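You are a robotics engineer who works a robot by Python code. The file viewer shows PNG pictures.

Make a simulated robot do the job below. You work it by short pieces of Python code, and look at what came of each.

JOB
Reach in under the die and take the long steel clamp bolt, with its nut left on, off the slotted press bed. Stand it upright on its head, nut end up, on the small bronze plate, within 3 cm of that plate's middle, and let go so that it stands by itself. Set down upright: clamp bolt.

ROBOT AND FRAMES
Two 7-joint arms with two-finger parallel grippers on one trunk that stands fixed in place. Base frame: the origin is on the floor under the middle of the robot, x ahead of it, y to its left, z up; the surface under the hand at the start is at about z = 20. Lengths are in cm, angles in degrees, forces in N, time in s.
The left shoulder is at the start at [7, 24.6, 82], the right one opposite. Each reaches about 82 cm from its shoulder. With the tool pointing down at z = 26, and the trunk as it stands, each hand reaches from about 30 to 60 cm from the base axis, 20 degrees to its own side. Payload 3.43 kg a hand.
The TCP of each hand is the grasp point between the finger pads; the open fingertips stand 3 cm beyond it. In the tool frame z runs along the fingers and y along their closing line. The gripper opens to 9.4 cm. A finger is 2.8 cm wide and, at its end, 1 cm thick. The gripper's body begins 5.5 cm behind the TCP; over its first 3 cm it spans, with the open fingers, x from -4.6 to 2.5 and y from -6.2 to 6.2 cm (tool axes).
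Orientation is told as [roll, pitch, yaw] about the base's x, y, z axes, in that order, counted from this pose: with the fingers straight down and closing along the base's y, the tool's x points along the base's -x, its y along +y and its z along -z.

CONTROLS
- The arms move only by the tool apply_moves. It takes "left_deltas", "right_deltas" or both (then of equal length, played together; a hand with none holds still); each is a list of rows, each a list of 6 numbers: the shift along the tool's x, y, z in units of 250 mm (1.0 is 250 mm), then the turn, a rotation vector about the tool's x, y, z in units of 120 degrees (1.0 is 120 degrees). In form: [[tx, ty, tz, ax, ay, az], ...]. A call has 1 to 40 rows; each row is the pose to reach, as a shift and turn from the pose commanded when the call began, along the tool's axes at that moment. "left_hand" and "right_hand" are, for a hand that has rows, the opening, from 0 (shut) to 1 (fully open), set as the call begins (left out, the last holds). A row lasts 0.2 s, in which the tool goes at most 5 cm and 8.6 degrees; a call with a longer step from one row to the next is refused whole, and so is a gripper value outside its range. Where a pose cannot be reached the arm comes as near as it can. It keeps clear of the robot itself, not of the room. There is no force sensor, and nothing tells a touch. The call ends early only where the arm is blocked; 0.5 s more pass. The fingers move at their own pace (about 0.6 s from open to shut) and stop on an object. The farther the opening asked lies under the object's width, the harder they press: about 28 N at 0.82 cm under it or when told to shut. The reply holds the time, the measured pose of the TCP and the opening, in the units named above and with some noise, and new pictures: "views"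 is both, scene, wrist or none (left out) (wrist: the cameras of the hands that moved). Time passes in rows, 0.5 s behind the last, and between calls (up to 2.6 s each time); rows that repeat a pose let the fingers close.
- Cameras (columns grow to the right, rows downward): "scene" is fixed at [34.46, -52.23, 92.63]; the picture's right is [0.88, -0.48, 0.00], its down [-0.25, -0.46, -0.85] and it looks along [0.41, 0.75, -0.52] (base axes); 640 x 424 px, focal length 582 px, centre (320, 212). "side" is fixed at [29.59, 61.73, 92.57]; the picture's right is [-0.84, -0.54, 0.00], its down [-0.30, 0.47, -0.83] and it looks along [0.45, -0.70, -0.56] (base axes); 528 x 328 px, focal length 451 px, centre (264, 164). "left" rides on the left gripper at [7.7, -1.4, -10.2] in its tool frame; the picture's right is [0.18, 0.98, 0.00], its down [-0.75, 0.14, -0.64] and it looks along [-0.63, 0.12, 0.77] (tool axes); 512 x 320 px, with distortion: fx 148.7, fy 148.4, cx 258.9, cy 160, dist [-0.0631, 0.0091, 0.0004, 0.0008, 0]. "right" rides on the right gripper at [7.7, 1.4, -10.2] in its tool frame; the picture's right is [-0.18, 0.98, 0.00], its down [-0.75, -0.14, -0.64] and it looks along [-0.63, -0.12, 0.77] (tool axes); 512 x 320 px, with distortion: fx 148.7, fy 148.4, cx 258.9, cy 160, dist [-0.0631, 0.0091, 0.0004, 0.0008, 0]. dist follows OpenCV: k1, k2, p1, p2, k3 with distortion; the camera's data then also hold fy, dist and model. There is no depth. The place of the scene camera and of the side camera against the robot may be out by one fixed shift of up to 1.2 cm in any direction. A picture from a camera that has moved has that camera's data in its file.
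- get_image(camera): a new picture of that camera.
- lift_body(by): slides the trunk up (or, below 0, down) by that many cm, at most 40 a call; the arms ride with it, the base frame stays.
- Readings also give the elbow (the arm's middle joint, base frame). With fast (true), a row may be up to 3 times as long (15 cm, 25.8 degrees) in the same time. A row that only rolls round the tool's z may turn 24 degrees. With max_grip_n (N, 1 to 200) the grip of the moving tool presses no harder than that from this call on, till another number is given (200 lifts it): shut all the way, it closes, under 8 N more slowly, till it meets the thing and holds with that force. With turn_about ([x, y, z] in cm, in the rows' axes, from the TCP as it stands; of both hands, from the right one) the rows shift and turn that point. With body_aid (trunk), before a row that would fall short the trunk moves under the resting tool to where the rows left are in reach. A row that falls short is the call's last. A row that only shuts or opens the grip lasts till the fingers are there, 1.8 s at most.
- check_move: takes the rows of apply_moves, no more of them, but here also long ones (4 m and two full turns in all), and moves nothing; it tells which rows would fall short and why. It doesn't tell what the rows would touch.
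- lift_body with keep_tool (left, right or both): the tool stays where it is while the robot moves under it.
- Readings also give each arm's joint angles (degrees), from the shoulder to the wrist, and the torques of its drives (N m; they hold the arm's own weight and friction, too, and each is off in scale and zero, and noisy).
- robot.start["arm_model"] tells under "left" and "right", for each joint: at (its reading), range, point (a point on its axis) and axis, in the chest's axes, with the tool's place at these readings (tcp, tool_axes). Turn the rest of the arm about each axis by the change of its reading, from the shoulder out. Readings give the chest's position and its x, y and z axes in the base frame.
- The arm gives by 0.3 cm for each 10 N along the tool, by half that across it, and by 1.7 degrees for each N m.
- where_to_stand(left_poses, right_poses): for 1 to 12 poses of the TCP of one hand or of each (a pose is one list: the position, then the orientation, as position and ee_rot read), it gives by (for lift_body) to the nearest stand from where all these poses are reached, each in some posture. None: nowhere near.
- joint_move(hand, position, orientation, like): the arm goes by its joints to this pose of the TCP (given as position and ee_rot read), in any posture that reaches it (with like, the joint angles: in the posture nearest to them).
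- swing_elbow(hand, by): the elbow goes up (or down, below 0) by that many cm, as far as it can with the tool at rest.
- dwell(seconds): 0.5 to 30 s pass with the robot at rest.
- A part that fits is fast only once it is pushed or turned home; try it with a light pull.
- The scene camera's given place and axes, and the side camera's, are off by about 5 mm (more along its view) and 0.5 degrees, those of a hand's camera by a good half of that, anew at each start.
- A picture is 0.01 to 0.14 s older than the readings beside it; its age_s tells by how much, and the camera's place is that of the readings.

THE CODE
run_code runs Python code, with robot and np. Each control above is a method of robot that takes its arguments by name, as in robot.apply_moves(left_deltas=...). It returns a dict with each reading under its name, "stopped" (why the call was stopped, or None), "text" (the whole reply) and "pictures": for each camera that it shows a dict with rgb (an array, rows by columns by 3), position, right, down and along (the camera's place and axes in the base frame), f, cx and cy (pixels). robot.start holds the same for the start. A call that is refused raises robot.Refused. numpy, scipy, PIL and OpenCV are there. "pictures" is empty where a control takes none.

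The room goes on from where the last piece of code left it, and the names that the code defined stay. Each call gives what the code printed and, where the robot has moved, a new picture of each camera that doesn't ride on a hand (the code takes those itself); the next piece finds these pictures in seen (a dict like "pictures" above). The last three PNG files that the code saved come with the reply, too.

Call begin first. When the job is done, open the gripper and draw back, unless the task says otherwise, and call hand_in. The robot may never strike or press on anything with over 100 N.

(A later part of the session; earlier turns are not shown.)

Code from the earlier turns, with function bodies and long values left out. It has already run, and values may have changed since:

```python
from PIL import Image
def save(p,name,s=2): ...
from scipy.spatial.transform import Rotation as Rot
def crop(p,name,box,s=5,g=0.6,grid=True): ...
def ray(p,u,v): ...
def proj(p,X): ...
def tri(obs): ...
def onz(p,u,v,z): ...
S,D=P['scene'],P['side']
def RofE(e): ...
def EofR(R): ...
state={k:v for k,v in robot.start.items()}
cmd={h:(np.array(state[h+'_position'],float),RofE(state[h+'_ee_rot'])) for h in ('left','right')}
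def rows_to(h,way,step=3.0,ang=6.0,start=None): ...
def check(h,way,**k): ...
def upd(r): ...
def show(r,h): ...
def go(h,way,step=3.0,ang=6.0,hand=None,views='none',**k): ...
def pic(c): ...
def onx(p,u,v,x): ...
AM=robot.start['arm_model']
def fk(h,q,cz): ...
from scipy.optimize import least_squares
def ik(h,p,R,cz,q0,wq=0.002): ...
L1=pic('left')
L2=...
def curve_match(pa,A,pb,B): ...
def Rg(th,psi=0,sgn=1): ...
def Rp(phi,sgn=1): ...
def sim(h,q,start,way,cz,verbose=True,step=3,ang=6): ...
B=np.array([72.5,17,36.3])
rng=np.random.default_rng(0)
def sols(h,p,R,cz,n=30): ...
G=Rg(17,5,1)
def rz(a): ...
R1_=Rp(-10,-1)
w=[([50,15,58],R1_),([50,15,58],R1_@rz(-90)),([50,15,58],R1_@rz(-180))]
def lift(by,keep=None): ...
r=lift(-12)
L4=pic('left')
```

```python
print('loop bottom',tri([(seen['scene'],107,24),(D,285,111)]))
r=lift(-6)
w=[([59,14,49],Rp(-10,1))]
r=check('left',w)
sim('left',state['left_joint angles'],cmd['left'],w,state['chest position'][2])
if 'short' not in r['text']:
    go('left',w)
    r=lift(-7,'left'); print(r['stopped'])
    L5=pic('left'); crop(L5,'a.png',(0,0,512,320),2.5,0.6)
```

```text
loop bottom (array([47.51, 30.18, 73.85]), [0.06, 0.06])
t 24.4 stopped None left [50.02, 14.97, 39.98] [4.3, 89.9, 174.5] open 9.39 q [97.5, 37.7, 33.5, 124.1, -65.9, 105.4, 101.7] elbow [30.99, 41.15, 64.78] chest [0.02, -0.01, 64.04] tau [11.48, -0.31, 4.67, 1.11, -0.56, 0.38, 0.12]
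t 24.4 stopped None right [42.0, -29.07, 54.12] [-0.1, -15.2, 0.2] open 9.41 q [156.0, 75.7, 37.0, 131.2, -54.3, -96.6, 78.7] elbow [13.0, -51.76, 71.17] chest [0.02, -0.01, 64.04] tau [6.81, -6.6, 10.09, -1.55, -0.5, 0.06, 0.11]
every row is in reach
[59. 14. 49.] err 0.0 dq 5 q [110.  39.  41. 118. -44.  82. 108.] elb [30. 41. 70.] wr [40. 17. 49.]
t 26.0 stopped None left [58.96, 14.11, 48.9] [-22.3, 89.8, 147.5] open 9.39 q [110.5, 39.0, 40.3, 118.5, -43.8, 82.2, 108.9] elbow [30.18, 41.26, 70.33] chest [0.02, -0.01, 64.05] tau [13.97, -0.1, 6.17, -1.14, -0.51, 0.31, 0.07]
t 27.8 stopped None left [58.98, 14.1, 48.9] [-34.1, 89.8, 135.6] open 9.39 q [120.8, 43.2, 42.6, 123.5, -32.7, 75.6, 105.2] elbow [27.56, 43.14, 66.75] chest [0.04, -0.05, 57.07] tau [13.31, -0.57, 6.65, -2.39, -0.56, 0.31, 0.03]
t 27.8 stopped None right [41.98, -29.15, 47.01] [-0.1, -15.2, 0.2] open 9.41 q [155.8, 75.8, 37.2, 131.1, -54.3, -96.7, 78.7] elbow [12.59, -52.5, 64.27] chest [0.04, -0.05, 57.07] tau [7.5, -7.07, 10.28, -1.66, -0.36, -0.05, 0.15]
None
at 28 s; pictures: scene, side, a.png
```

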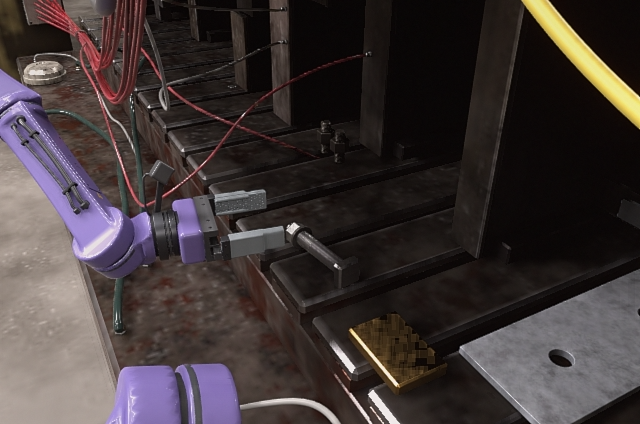

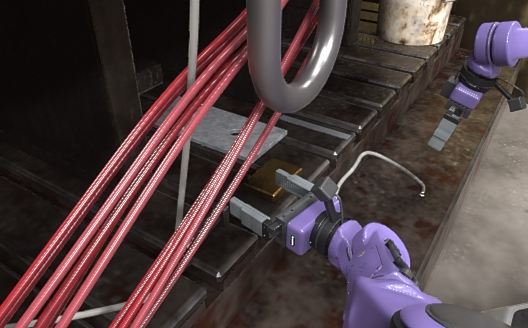

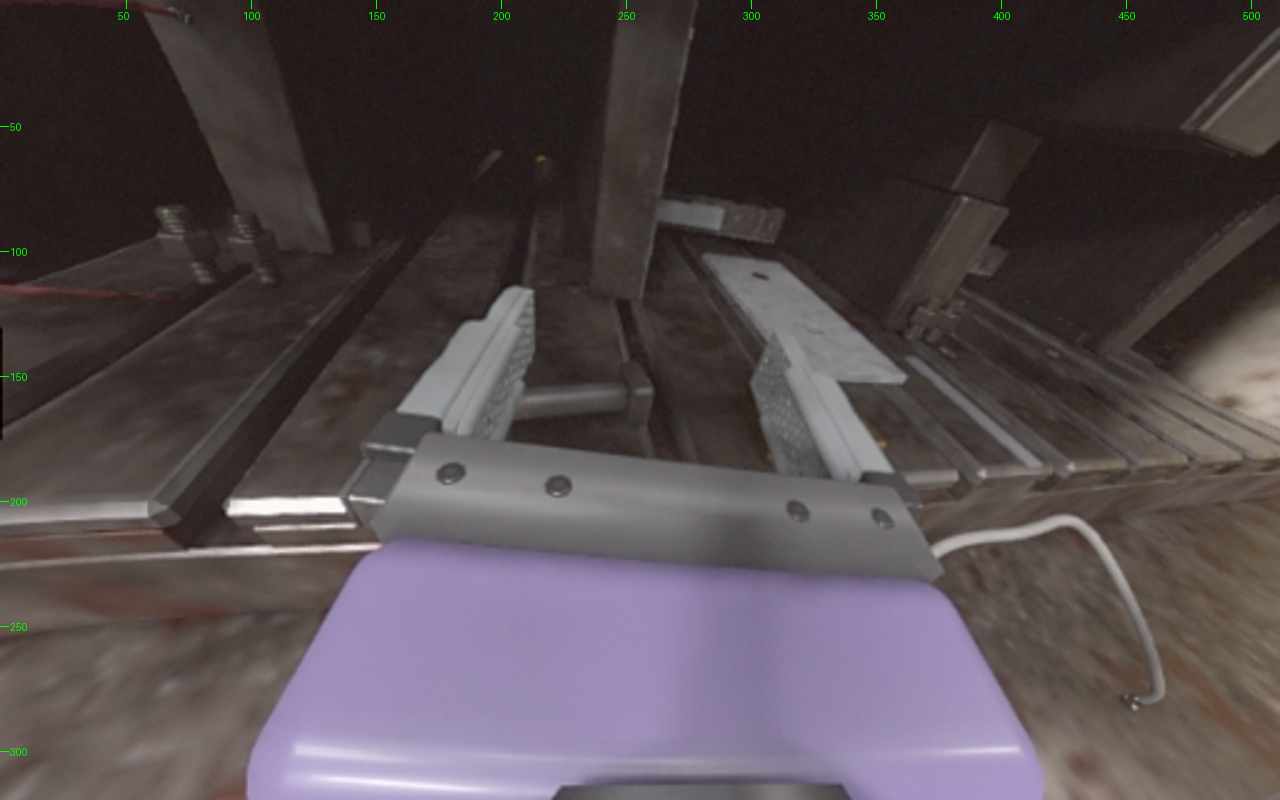

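```python
r=lift(-6,'both'); print(r['stopped'])
from PIL import ImageDraw
def overlay(p,name,box,s,segs,g=0.6,col=(255,0,0)):
    crop(p,name,box,s,g)
    im=Image.open(name); d=ImageDraw.Draw(im)
    for a,b in segs:
        pts=[proj(p,np.array(a)+(np.array(b)-np.array(a))*t) for t in np.linspace(0,1,6)]
        d.line([((u-box[0]+0.5)*s,(v-box[1]+0.5)*s) for u,v in pts],fill=col)
    im.save(name)
def boxsegs(o,R,lo,hi):
    import itertools
    c=list(itertools.product(*zip(lo,hi))); out=[]
    for i,a in enumerate(c):
        for b in c[i+1:]:
            if sum(x!=y for x,y in zip(a,b))==1: out.append((o+R@np.array(a),o+R@np.array(b)))
    return out
def fingers(h='left'):
    o=np.array(state[h+'_position']);R=RofE(state[h+'_ee_rot']);w=state[h+'_opening']/2
    return boxsegs(o,R,(-1.4,w,0),(1.4,w+1,3))+boxsegs(o,R,(-1.4,-w-1,0),(1.4,-w,3))
S1=pic('scene');D1=pic('side');L6=pic('left')
overlay(S1,'a.png',(200,170,310,270),10,fingers())
overlay(D1,'b.png',(215,150,325,250),10,fingers())
overlay(L6,'c.png',(160,90,360,220),6,fingers())
```

```text
t 29.3 stopped None left [58.92, 14.02, 48.95] [-31.5, 89.8, 138.1] open 9.39 q [128.9, 45.9, 45.1, 125.4, -21.6, 69.6, 101.5] elbow [25.1, 44.0, 63.07] chest [0.03, 0.05, 51.16] tau [12.82, -1.26, 6.62, -3.27, -0.53, 0.29, 0.09]
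t 29.3 stopped None right [41.97, -29.15, 47.03] [0.0, -15.2, 0.1] open 9.41 q [161.7, 72.0, 40.3, 126.7, -42.5, -103.2, 79.2] elbow [12.7, -51.6, 61.08] chest [0.03, 0.05, 51.16] tau [7.16, -7.77, 9.88, -2.39, -0.44, 0.03, 0.13]
None
at 29 s; pictures: scene, side, a.png, b.png, c.png
```

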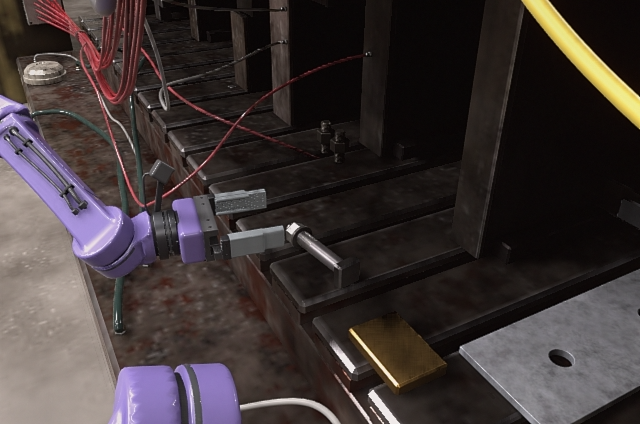

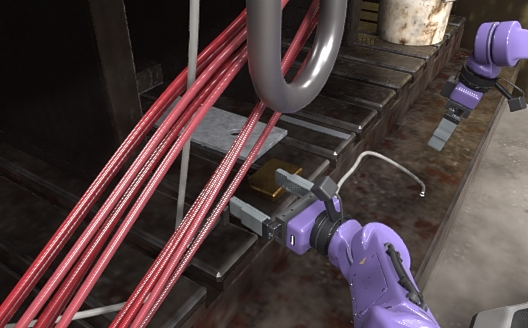

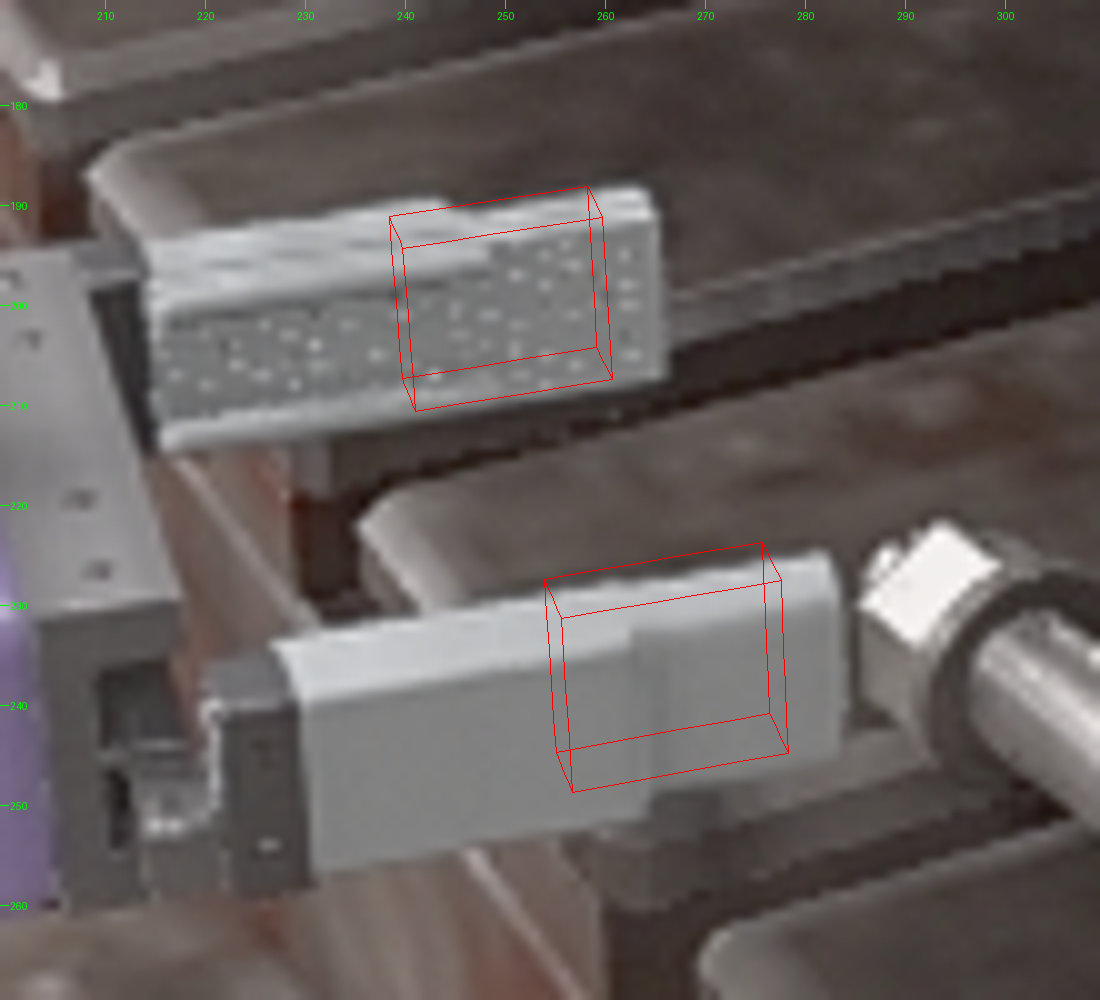

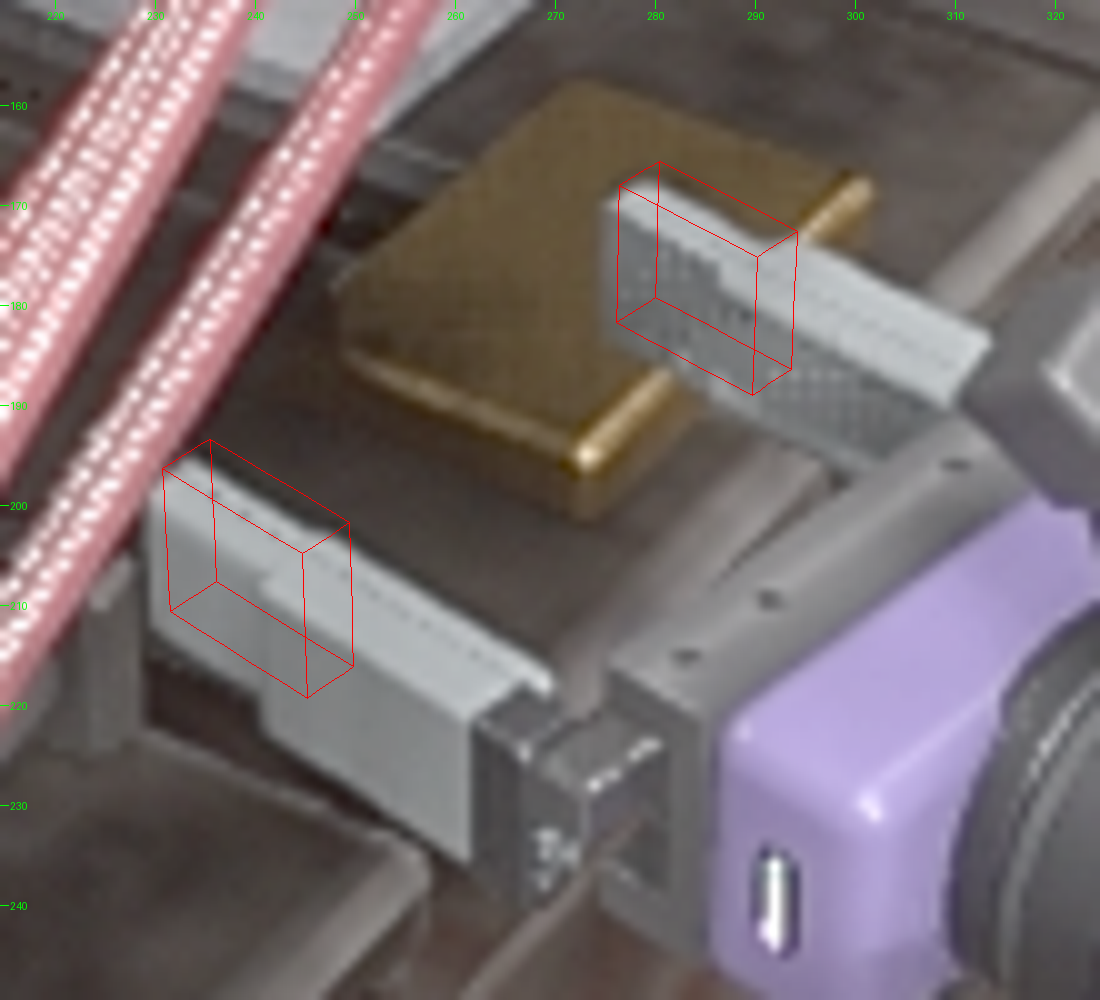

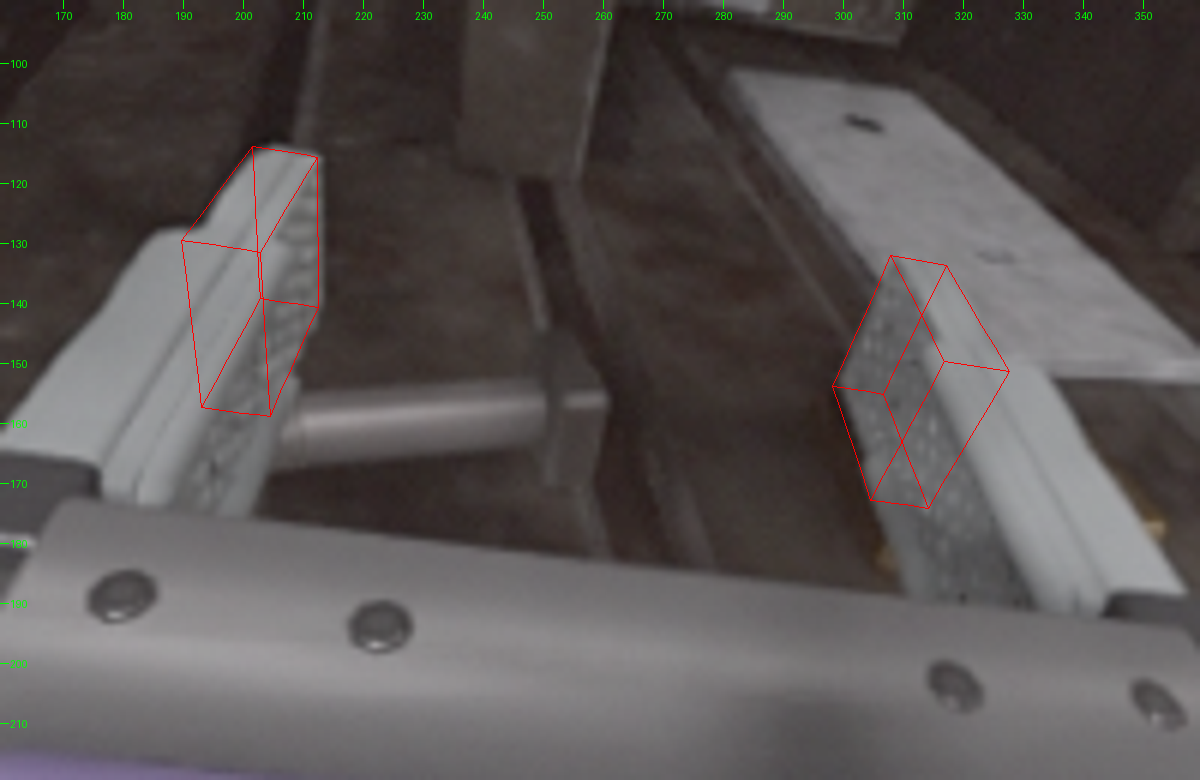

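```python
def Rq(phi,dn):
    z=np.array([np.cos(np.radians(phi))*np.cos(np.radians(dn)),np.sin(np.radians(phi))*np.cos(np.radians(dn)),-np.sin(np.radians(dn))])
    y=np.array([np.sin(np.radians(phi)),-np.cos(np.radians(phi)),0]); return np.c_[np.cross(y,z),y,z]
print(np.round(Rq(-10,0)-Rp(-10),3).max())
w=[([66,-1,44],Rq(-30,30))]
r=check('left',w)
sim('left',state['left_joint angles'],cmd['left'],w,state['chest position'][2])
if 'short' not in r['text']:
    go('left',w)
    robot.dwell(seconds=0.5)
    L7=pic('left'); S2=pic('scene'); D2=pic('side'); st2=dict(state)
    crop(L7,'a.png',(0,0,512,320),2.5,0.6)
    overlay(S2,'b.png',(290,270,400,370),10,fingers())
    overlay(D2,'c.png',(230,110,340,210),10,fingers())
```

```text
0.0
every row is in reach
[66. -1. 44.] err 0.0 dq 19 q [130.  13.  43.  91.  48.  20.  86.] elb [31. 29. 68.] wr [52.  7. 54.]
t 31.1 stopped None left [65.98, -0.93, 44.0] [0.3, 60.2, 150.6] open 9.39 q [129.1, 13.4, 43.8, 91.1, 48.2, 20.7, 84.7] elbow [30.66, 29.2, 67.23] chest [-0.11, 0.09, 51.01] tau [16.67, 2.55, 5.18, -7.24, -0.15, -0.04, 0.06]
at 32 s; pictures: scene, side, a.png, b.png, c.png
```

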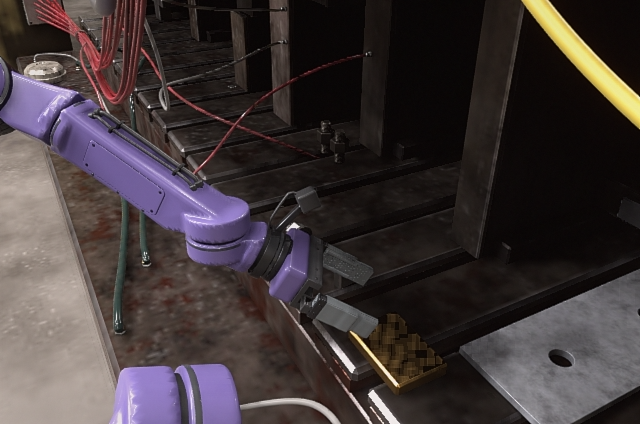

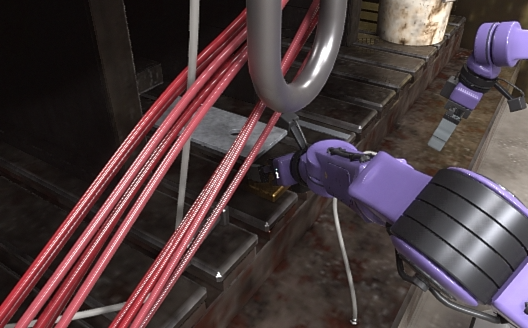

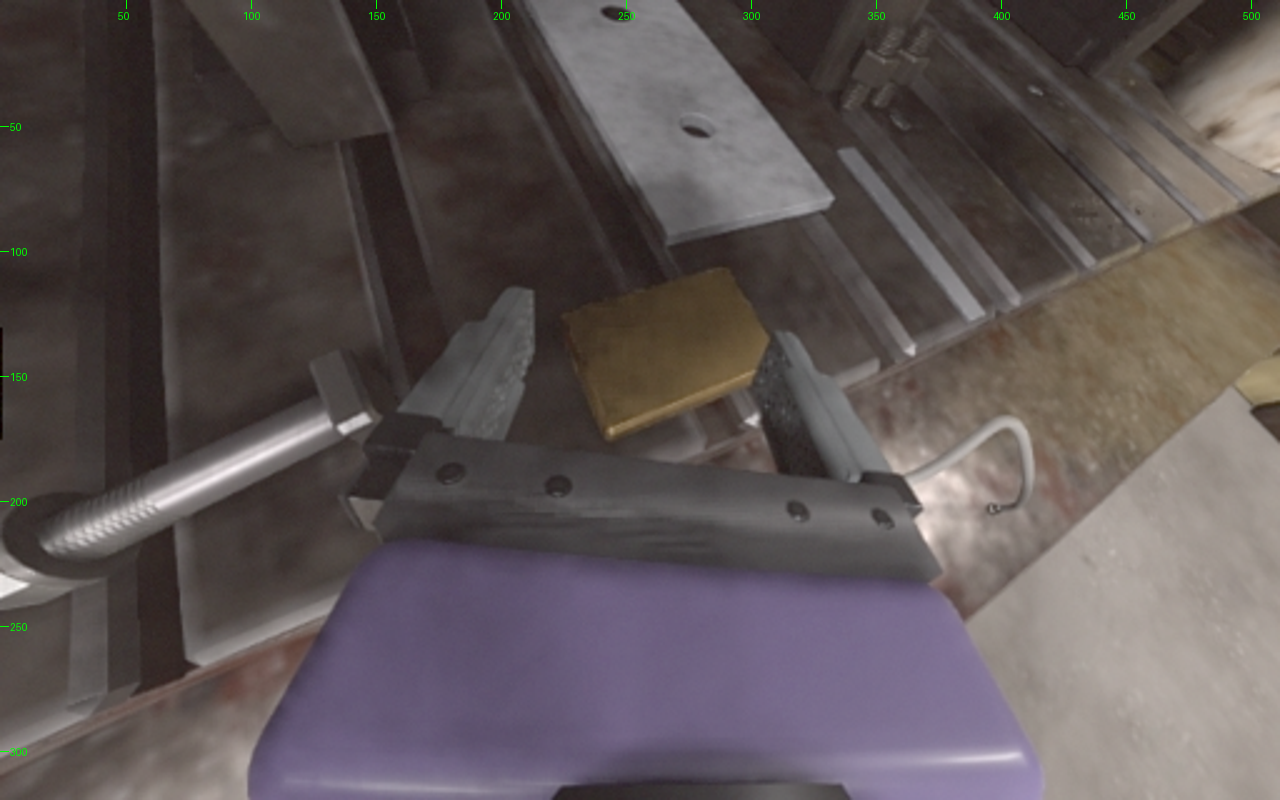

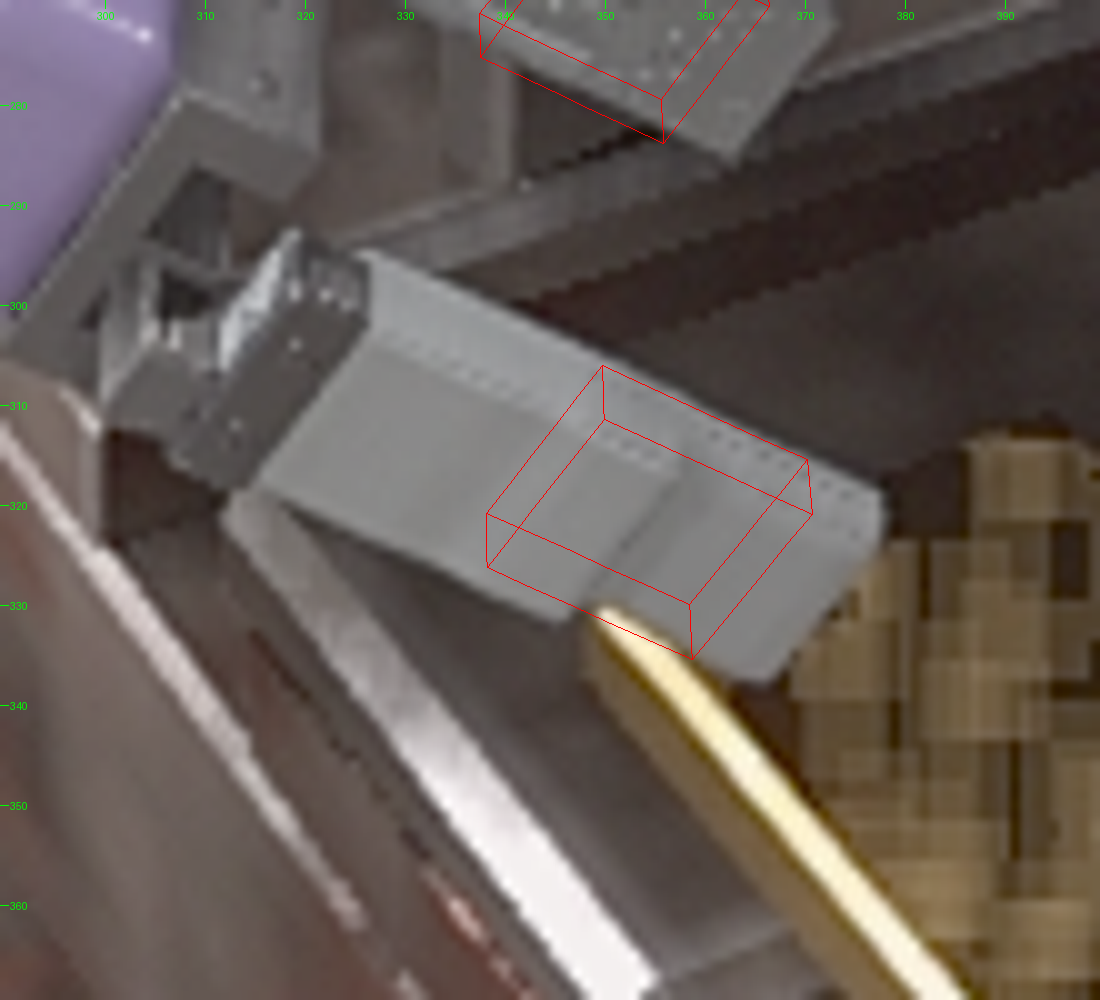

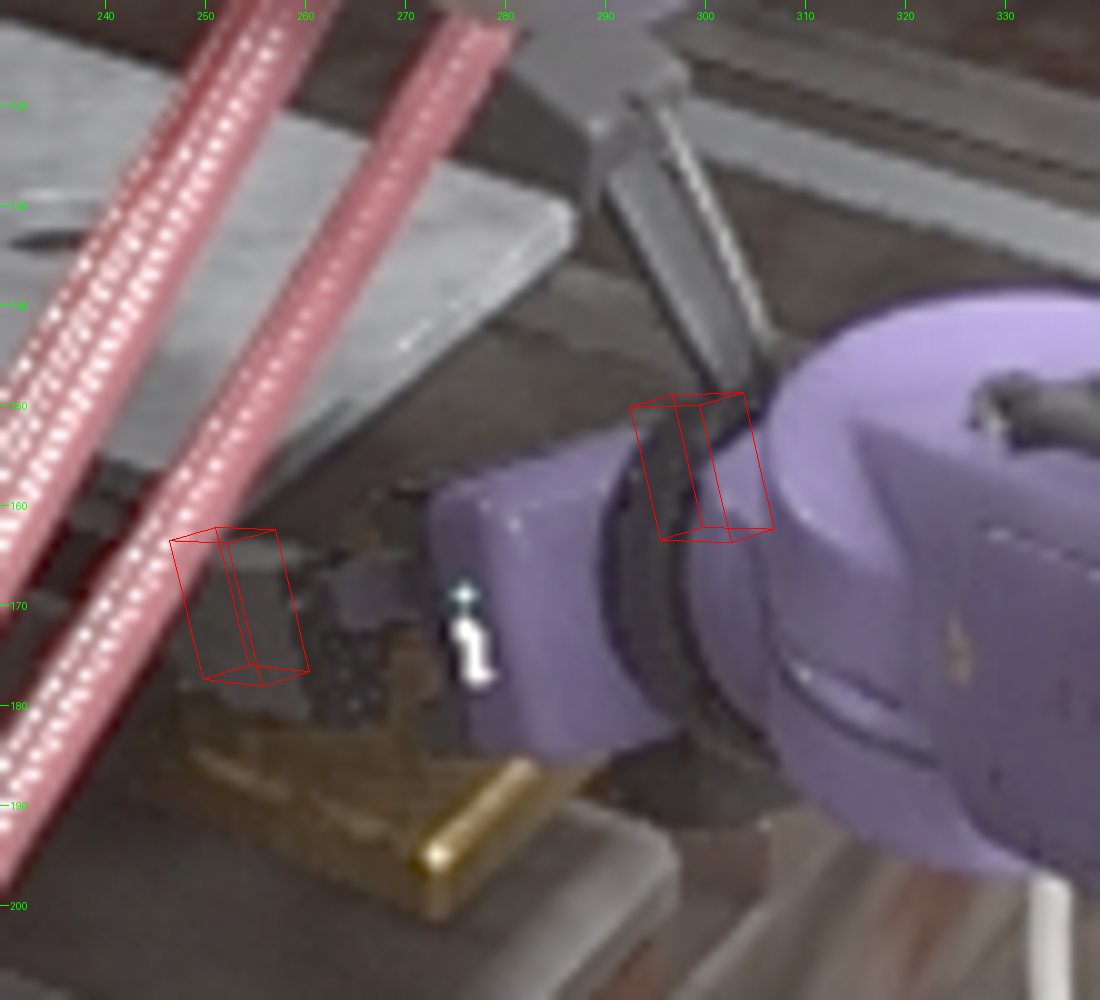

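```python
G=Rg(20,5,1)
w=[([67,8,46],Rot.from_rotvec(0.5*Rot.from_matrix(G@Rq(-30,30).T).as_rotvec()).as_matrix()@Rq(-30,30)),([68.5,16.5,44.5],G)]
r=check('left',w)
q=sim('left',state['left_joint angles'],cmd['left'],w,state['chest position'][2])
print(fk('left',q,51)[2].round(1))
if 'short' not in r['text']:
    go('left',w)
    robot.dwell(seconds=0.5)
    L8=pic('left'); S3=pic('scene'); D3=pic('side'); st3=dict(state)
    crop(L8,'a.png',(0,0,512,320),2.5,0.6)
    overlay(S3,'b.png',(250,170,380,300),8,fingers())
```

```text
every row is in reach
[67.  8. 46.] err 0.0 dq 3 q [132.  16.  47.  86.  78.  50.  95.] elb [30. 30. 68.] wr [54.  9. 59.]
[68.5 16.5 44.5] err 0.0 dq 3 q [123.  16.  48.  61.  98.  78. 106.] elb [32. 31. 65.] wr [62. 16. 62.]
[[ 7.  17.7 51. ]
 [ 7.  24.6 51. ]
 [14.  27.  55.5]
 [31.9 30.6 64.8]
 [42.4 27.1 65.4]
 [62.  15.9 62.3]
 [63.9 16.1 57.2]]
t 36.6 stopped None left [68.54, 16.61, 44.44] [19.9, -0.2, -84.8] open 9.39 q [122.8, 16.5, 48.7, 60.7, 98.1, 78.3, 106.0] elbow [32.02, 30.72, 64.7] chest [-0.11, 0.09, 51.02] tau [18.52, 0.57, 4.92, -6.72, -0.12, -0.11, 0.11]
at 37 s; pictures: scene, side, a.png, b.png
```

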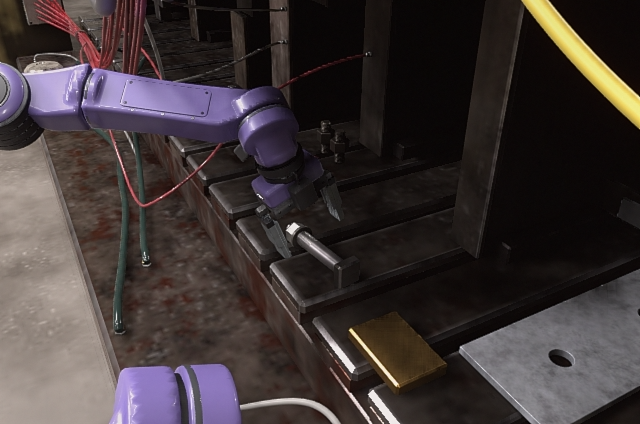

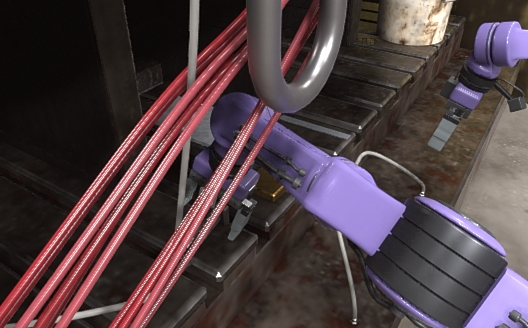

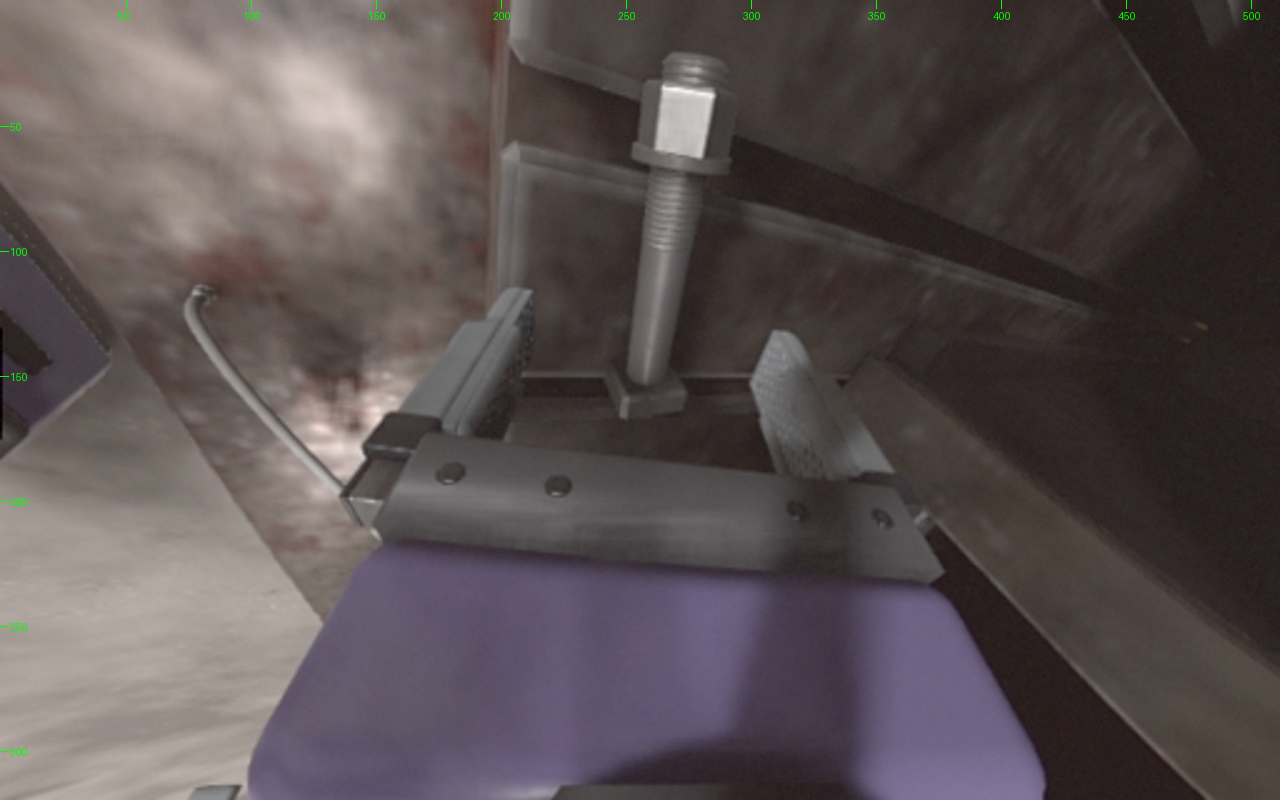

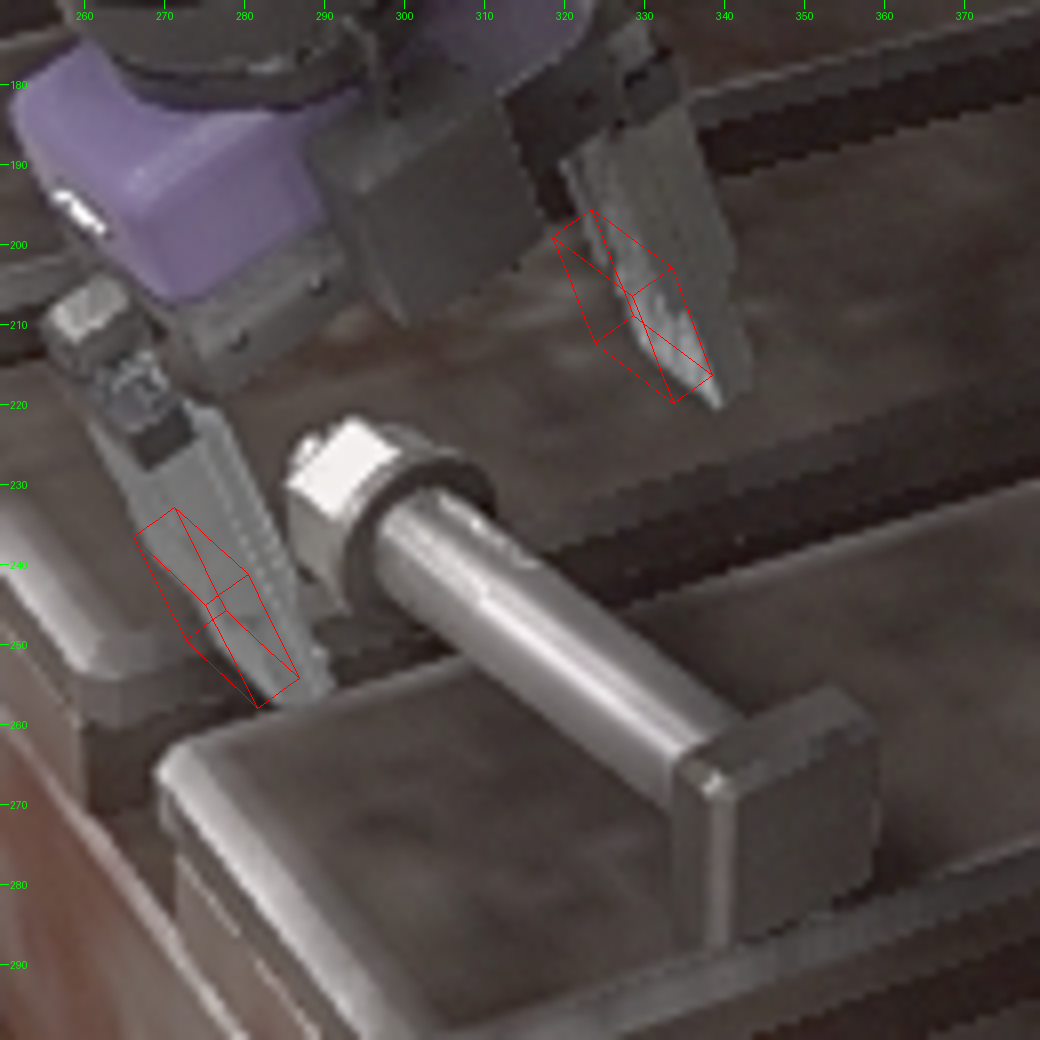

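```python
crop(L8,'a.png',(215,10,325,180),7,0.6)
crop(L7,'b.png',(0,100,320,250),4,0.6)
crop(L2,'c.png',(200,0,320,80),10,0.6)
```

```text
at 37 s; pictures: a.png, b.png, c.png
```

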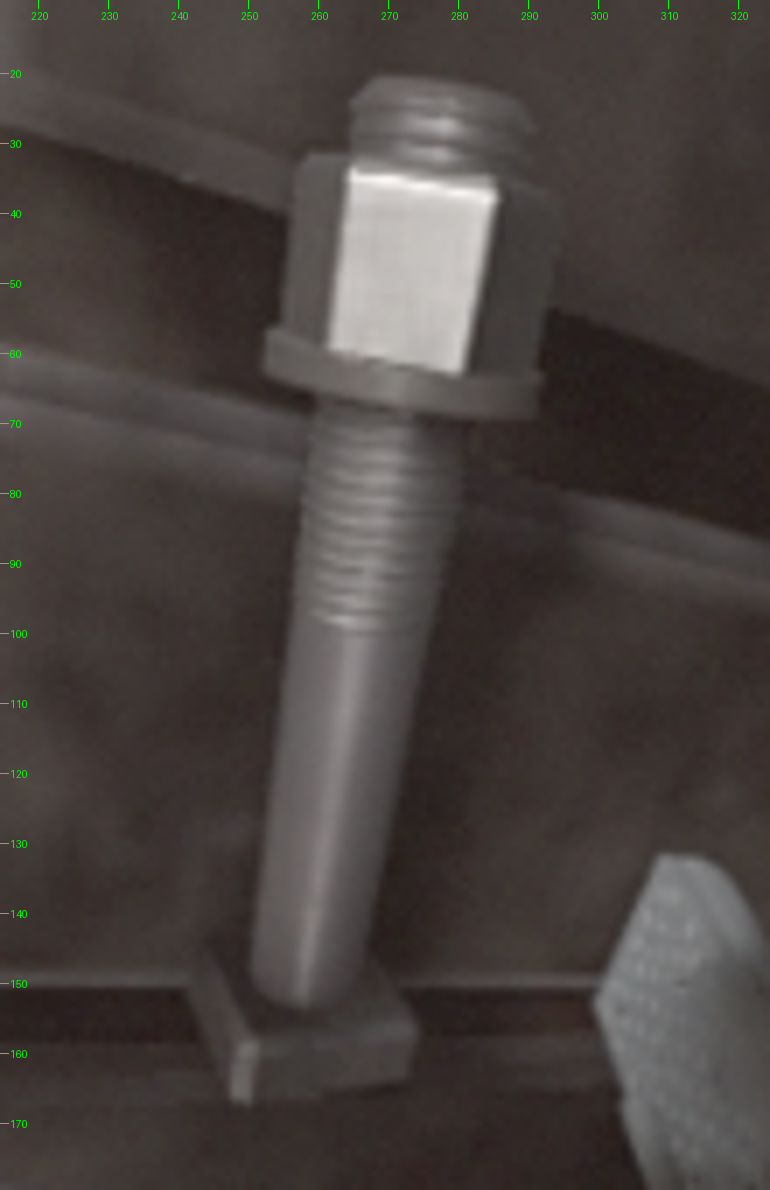

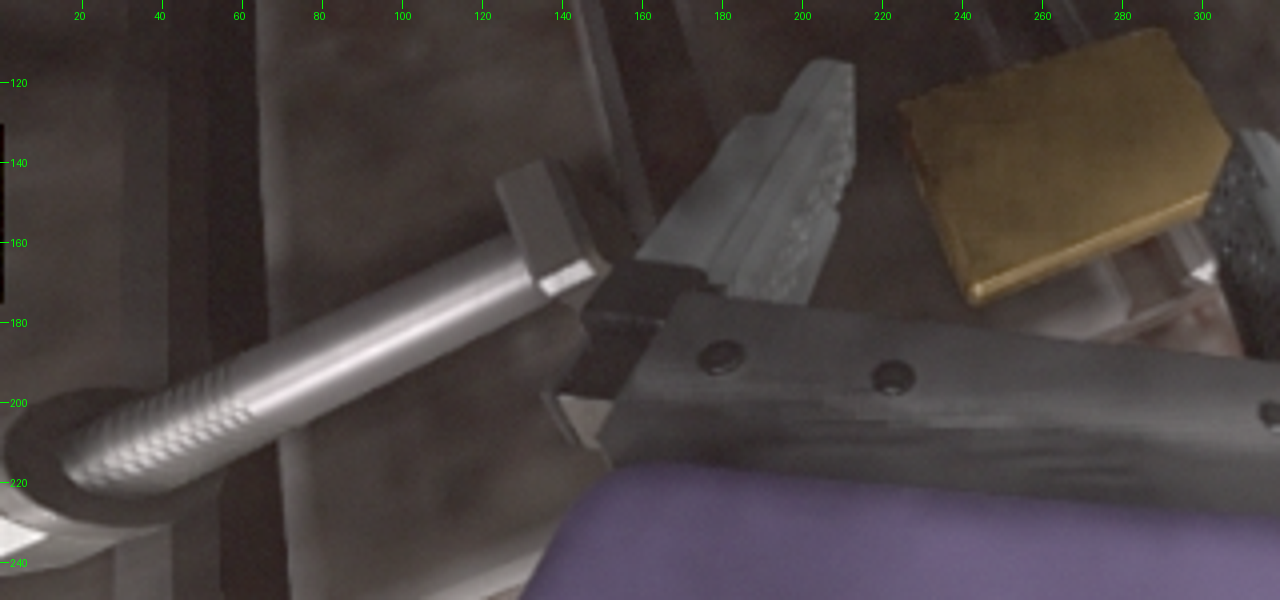

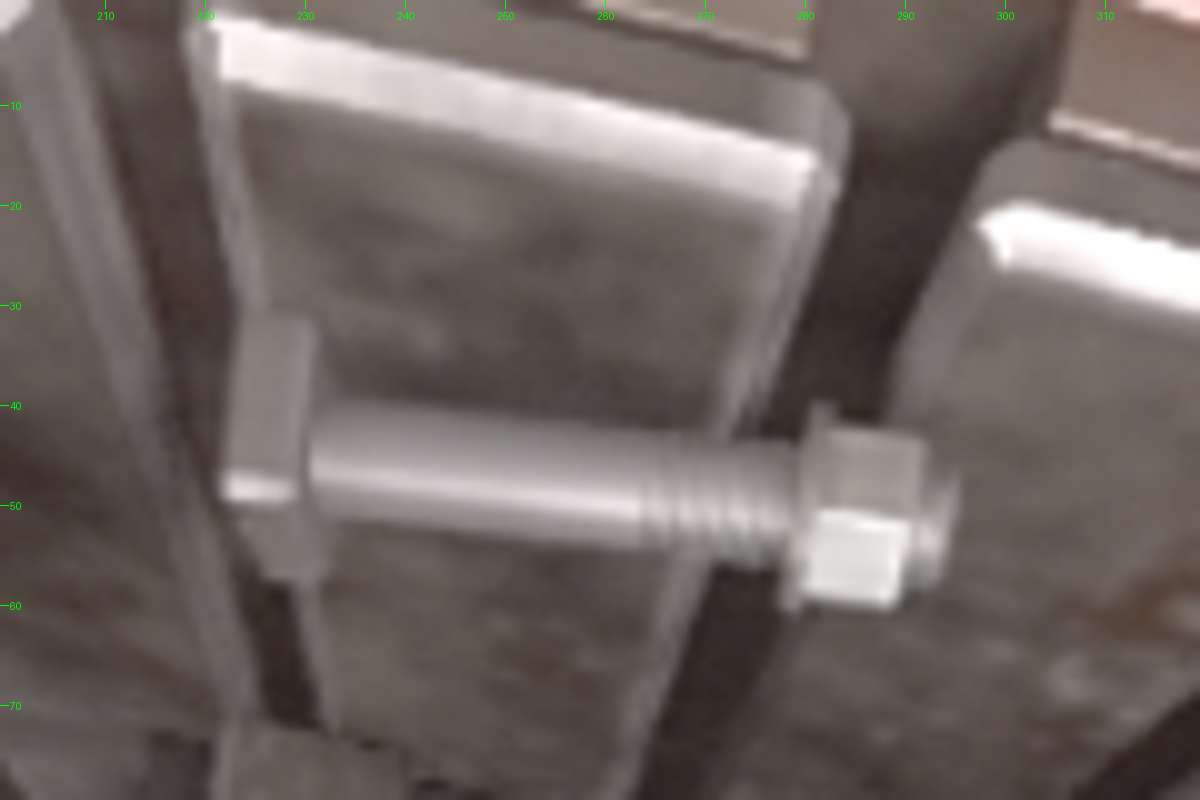

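```python
def corr(p,c,hand=False):
    M=np.c_[p['right'],p['down'],p['along']]
    M2=M@Rot.from_rotvec(np.radians(c[3:])).as_matrix()
    q=dict(p); q['position']=np.array(p['position'])+M@c[:3]; q['right'],q['down'],q['along']=M2.T
    return q
pts_obs={
'H1':[('L',L8,249.7,158.3),('L',L7,135.5,171.5),('L',L2,228.8,48.5),('S',S,334.5,264.5)],
'H2':[('L',L8,248.7,167),('L',L7,147,166),('L',L2,222,48),('S',S,339.3,268)],
'H3':[('L',L8,274,156),('L',L7,123.5,145),('S',S,353.5,255.5)],
'H4':[('L',L8,273,163.5),('L',L7,135,139.3),('S',S,359.3,260)],
'N1':[('L',L8,264.5,34),('L',L2,290.3,51.3),('S',S,285.7,230)],
'N2':[('L',L8,285.5,37),('L',L2,289,60),('S',S,293.5,222)],
'N3':[('L',L8,261.5,59.5),('L',L2,281,50.3),('S',S,291,234)],
'N4':[('L',L8,280.7,62.7),('L',L2,280,59.5),('S',S,299,226.3)],
'Pnl':[('S',S,350,329.7),('D',D,273,195),('L',L7,243.3,172.7),('L',L1,184,105)],
'Pfl':[('S',S,395,310.5),('L',L7,224.5,125.5)],
'Pfr':[('S',S,446.5,363.5),('L',L7,289.5,106.5),('D',D,272,157.3)],
'Pnr':[('S',S,398,385.5),('D',D,301,168)],
'St':[('S',S,459,348),('L',L7,266,95.5)],
}
fixed=[]
def addf(cam,p,pos,rot,off):
    for y in (-5.2,5.2):
        X=np.array(pos)+RofE(rot)@np.array([0,y,3]); fixed.append((cam,p,X,proj(p,X)+off))
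addf('S',S1,[58.92,14.02,48.95],[-31.5,89.8,138.1],[5.7,0.3]); addf('D',D1,[58.92,14.02,48.95],[-31.5,89.8,138.1],[-1.5,1.8])
addf('S',S2,st2['left_position'],st2['left_ee_rot'],[7.2,2.3]); addf('S',S3,st3['left_position'],st3['left_ee_rot'],[5.3,0.8])
addf('L',L6,[58.92,14.02,48.95],[-31.5,89.8,138.1],[0.4,0])
edges=[('L',L8,[(256.2,100),(276.3,100),(251.3,140),(267.7,140)]),('L',L7,[(80,180),(88,202),(115,163),(120,186)]),('L',L2,[(240,39.7),(240,51.6),(260,41.7),(260,54)]),('S',S,[(320,241.5),(312,254.5),(335,253.7),(328,266.5)])]
names=list(pts_obs)
def unpack(x): return dict(S=x[0:6],D=x[6:12],L=x[12:18]),{n:x[18+3*i:21+3*i] for i,n in enumerate(names)},x[18+3*len(names):]
def res(x):
    C,X,b=unpack(x); r=[]
    for n in names:
        for c,p,u,v in pts_obs[n]: r+=list((proj(corr(p,C[c]),X[n])-[u,v])/0.7)
    for c,p,Xf,uv in fixed: r+=list((proj(corr(p,C[c]),Xf)-uv)/0.7)
    a0=np.array([b[0],10,b[1]]); a1=np.array([b[2],25,b[3]]); ax=(a1-a0)/np.linalg.norm(a1-a0)
    for c,p,E in edges:
        for u,v in E:
            o,d=ray(corr(p,C[c]),u,v); n=np.cross(d,ax); r.append((abs((a0-o)@n)/np.linalg.norm(n)-b[4])/0.12)
    for c in 'SD': r+=list(C[c][:3]/1.0)+list(C[c][3:]/0.5)
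    r+=list(C['L'][:3]/0.25)+list(C['L'][3:]/0.3)
    zs=[X[n][2] for n in('Pnl','Pfl','Pfr','Pnr')]; r+=list((np.array(zs)-np.mean(zs))/0.1)
    return np.array(r)
x0=np.r_[np.zeros(18),np.concatenate([tri([o[1:] for o in pts_obs[n]])[0] for n in names]),[72.5,36.5,70.7,36.5,1.1]]
sol=least_squares(res,x0,loss='soft_l1')
C,X,b=unpack(sol.x)
np.set_printoptions(suppress=True,precision=2)
print(C); 
for n in names: print(n,X[n],[ (proj(corr(p,C[c]),X[n])-[u,v]).round(1).tolist() for c,p,u,v in pts_obs[n]])
print('axis',b,'rms',np.sqrt(np.mean(sol.fun**2)))
Sc=corr(S,C['S']);Dc=corr(D,C['D'])
print('tip',onz(corr(L8,C['L']),277.5,21,b[3]))
print('plate bottom',onx(Sc,398,394,X['Pnr'][0]),'head bottom',onx(Sc,339.7,288,X['H2'][0]))
```

```text
{'S': array([-0.99, -0.08,  0.98,  0.01,  0.07, -0.39]), 'D': array([ 0.28, -0.44, -0.08, -0.13, -0.03, -0.1 ]), 'L': array([-0.06, -0.06, -0.1 , -0.13, -0.2 ,  0.25])}
H1 [70.78 11.25 38.71] [[0.5, 0.3], [-0.3, 0.3], [-0.2, -0.7], [0.2, 0.2]]
H2 [70.82  9.85 38.98] [[0.1, 0.2], [-0.0, 0.3], [0.2, -0.1], [0.3, 0.0]]
H3 [74.41 11.81 38.87] [[0.3, -0.0], [0.2, -0.1], [-0.4, -0.0]]
H4 [74.66 10.44 38.94] [[-0.1, -0.3], [0.5, -0.2], [-0.3, -0.8]]
N1 [69.03 24.95 37.69] [[-0.1, -0.1], [-0.1, 0.2], [0.3, 0.1]]
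N2 [70.61 25.21 38.72] [[0.1, -0.1], [-0.4, -0.2], [-0.1, -0.0]]
N3 [69.21 22.98 37.95] [[-0.4, -0.1], [0.3, 0.9], [0.9, 0.2]]
N4 [70.75 23.23 38.97] [[-0.2, -0.1], [0.0, -0.1], [0.4, -0.3]]
Pnl [66.73 -0.15 36.64] [[-0.1, -1.1], [0.3, 0.2], [0.1, -0.3], [-0.3, -0.2]]
Pfl [74.24 -0.22 36.77] [[0.2, 0.6], [-0.4, 0.1]]
Pfr [ 74.3  -11.65  36.73] [[0.1, -0.0], [0.3, 0.2], [-0.4, 0.2]]
Pnr [ 66.69 -11.68  36.69] [[-0.0, -0.0], [0.0, -0.1]]
St [78.45 -9.4  35.6 ] [[0.2, -0.2], [0.1, 0.3]]
axis [72.64 37.12 70.58 36.92  1.2 ] rms 0.531389579978772
tip [70.27 26.27 36.92]
plate bottom [ 66.69 -11.87  35.36] head bottom [70.82  9.62 35.29]
at 37 s; pictures: none, as the robot has not moved
```

```python
a0=np.array([b[0],10,b[1]]); a1=np.array([b[2],25,b[3]]); ax=(a1-a0)/np.linalg.norm(a1-a0)
head=a0+ax*(((X['H2']+X['H4'])/2-a0)@ax); print('head bottom centre',head)
hg=8.3
Bg=head+ax*hg
G=Rg(12,7.8,1); z=G[:,2]-ax*(G[:,2]@ax); z/=np.linalg.norm(z); G=np.c_[ax,np.cross(z,ax),z]
Tg=Bg-1.9*z; print(Bg,Tg,EofR(G))
Pc=np.mean([X[n] for n in('Pnl','Pfl','Pfr','Pnr')],0); print('plate',Pc)
Pp=Rp(-28,1)
w=[(Tg-4*z,G),(Tg,G),(Tg+[-1,0,5],G),(Pc+[-3,7,13]-1.9*Pp[:,2],Pp),(Pc+[0,0,hg]-1.9*Pp[:,2],Pp),(Pc+[0,0,hg]-12*Pp[:,2],Pp)]
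check('left',w,step=5,ang=8)
sim('left',state['left_joint angles'],cmd['left'],w,51)
go('left',[(Tg-3.5*z,G)],step=1.5,ang=3,hand=0.45)
robot.dwell(seconds=0.5)
def boltsegs(head,R):
    s=boxsegs(head,R,(0,-2,-2),(1.4,2,2))
    s.append((head,head+R[:,0]*16.3)); return s
L9=corr(pic('left'),C['L']); S4=corr(pic('scene'),C['S'])
Rb=np.c_[ax,np.cross([0,0,1],ax),np.cross(ax,np.cross([0,0,1],ax))]
overlay(L9,'a.png',(180,0,340,200),5,fingers()+boltsegs(head,Rb))
overlay(S4,'b.png',(250,180,380,300),8,fingers()+boltsegs(head,Rb))
```

```text
head bottom centre [72.63 10.1  37.12]
[71.5  18.32 37.01] [71.1  18.29 38.87] [ 12.    -0.75 -82.16]
plate [70.49 -5.93 36.71]
every row is in reach
[70.3 18.2 42.8] err 0.0 dq 11 q [114.  10.  48.  40. 101.  91.  92.] elb [34. 27. 61.] wr [66. 18. 61.]
[71.1 18.3 38.9] err 0.0 dq 2 q [110.   9.  48.  38. 102.  87.  93.] elb [35. 27. 59.] wr [67. 18. 57.]
[70.1 18.3 43.9] err 0.0 dq 3 q [115.  10.  48.  40. 101.  92.  91.] elb [34. 27. 62.] wr [66. 18. 62.]
[65.8  2.  49.7] err 0.0 dq 8 q [132.  17.  37. 101. -26.  49. 139.] elb [30. 31. 68.] wr [49. 11. 50.]
[68.8 -5.  45. ] err 0.0 dq 6 q [120.   4.  39.  85. -23.  51. 139.] elb [33. 25. 64.] wr [52.  4. 45.]
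[59.9 -0.3 45. ] err 0.0 dq 7 q [132.  12.  36. 112. -28.  66. 134.] elb [30. 29. 68.] wr [43.  9. 45.]
t 38.2 stopped None left [70.35, 18.2, 42.42] [12.2, -1.0, -81.8] open 4.3 q [114.0, 10.2, 48.1, 41.0, 101.7, 89.7, 92.9] elbow [34.29, 27.69, 61.06] chest [-0.11, 0.09, 51.02] tau [19.63, 0.48, 3.64, -6.87, -0.07, 0.02, 0.07]
at 39 s; pictures: scene, side, a.png, b.png
```

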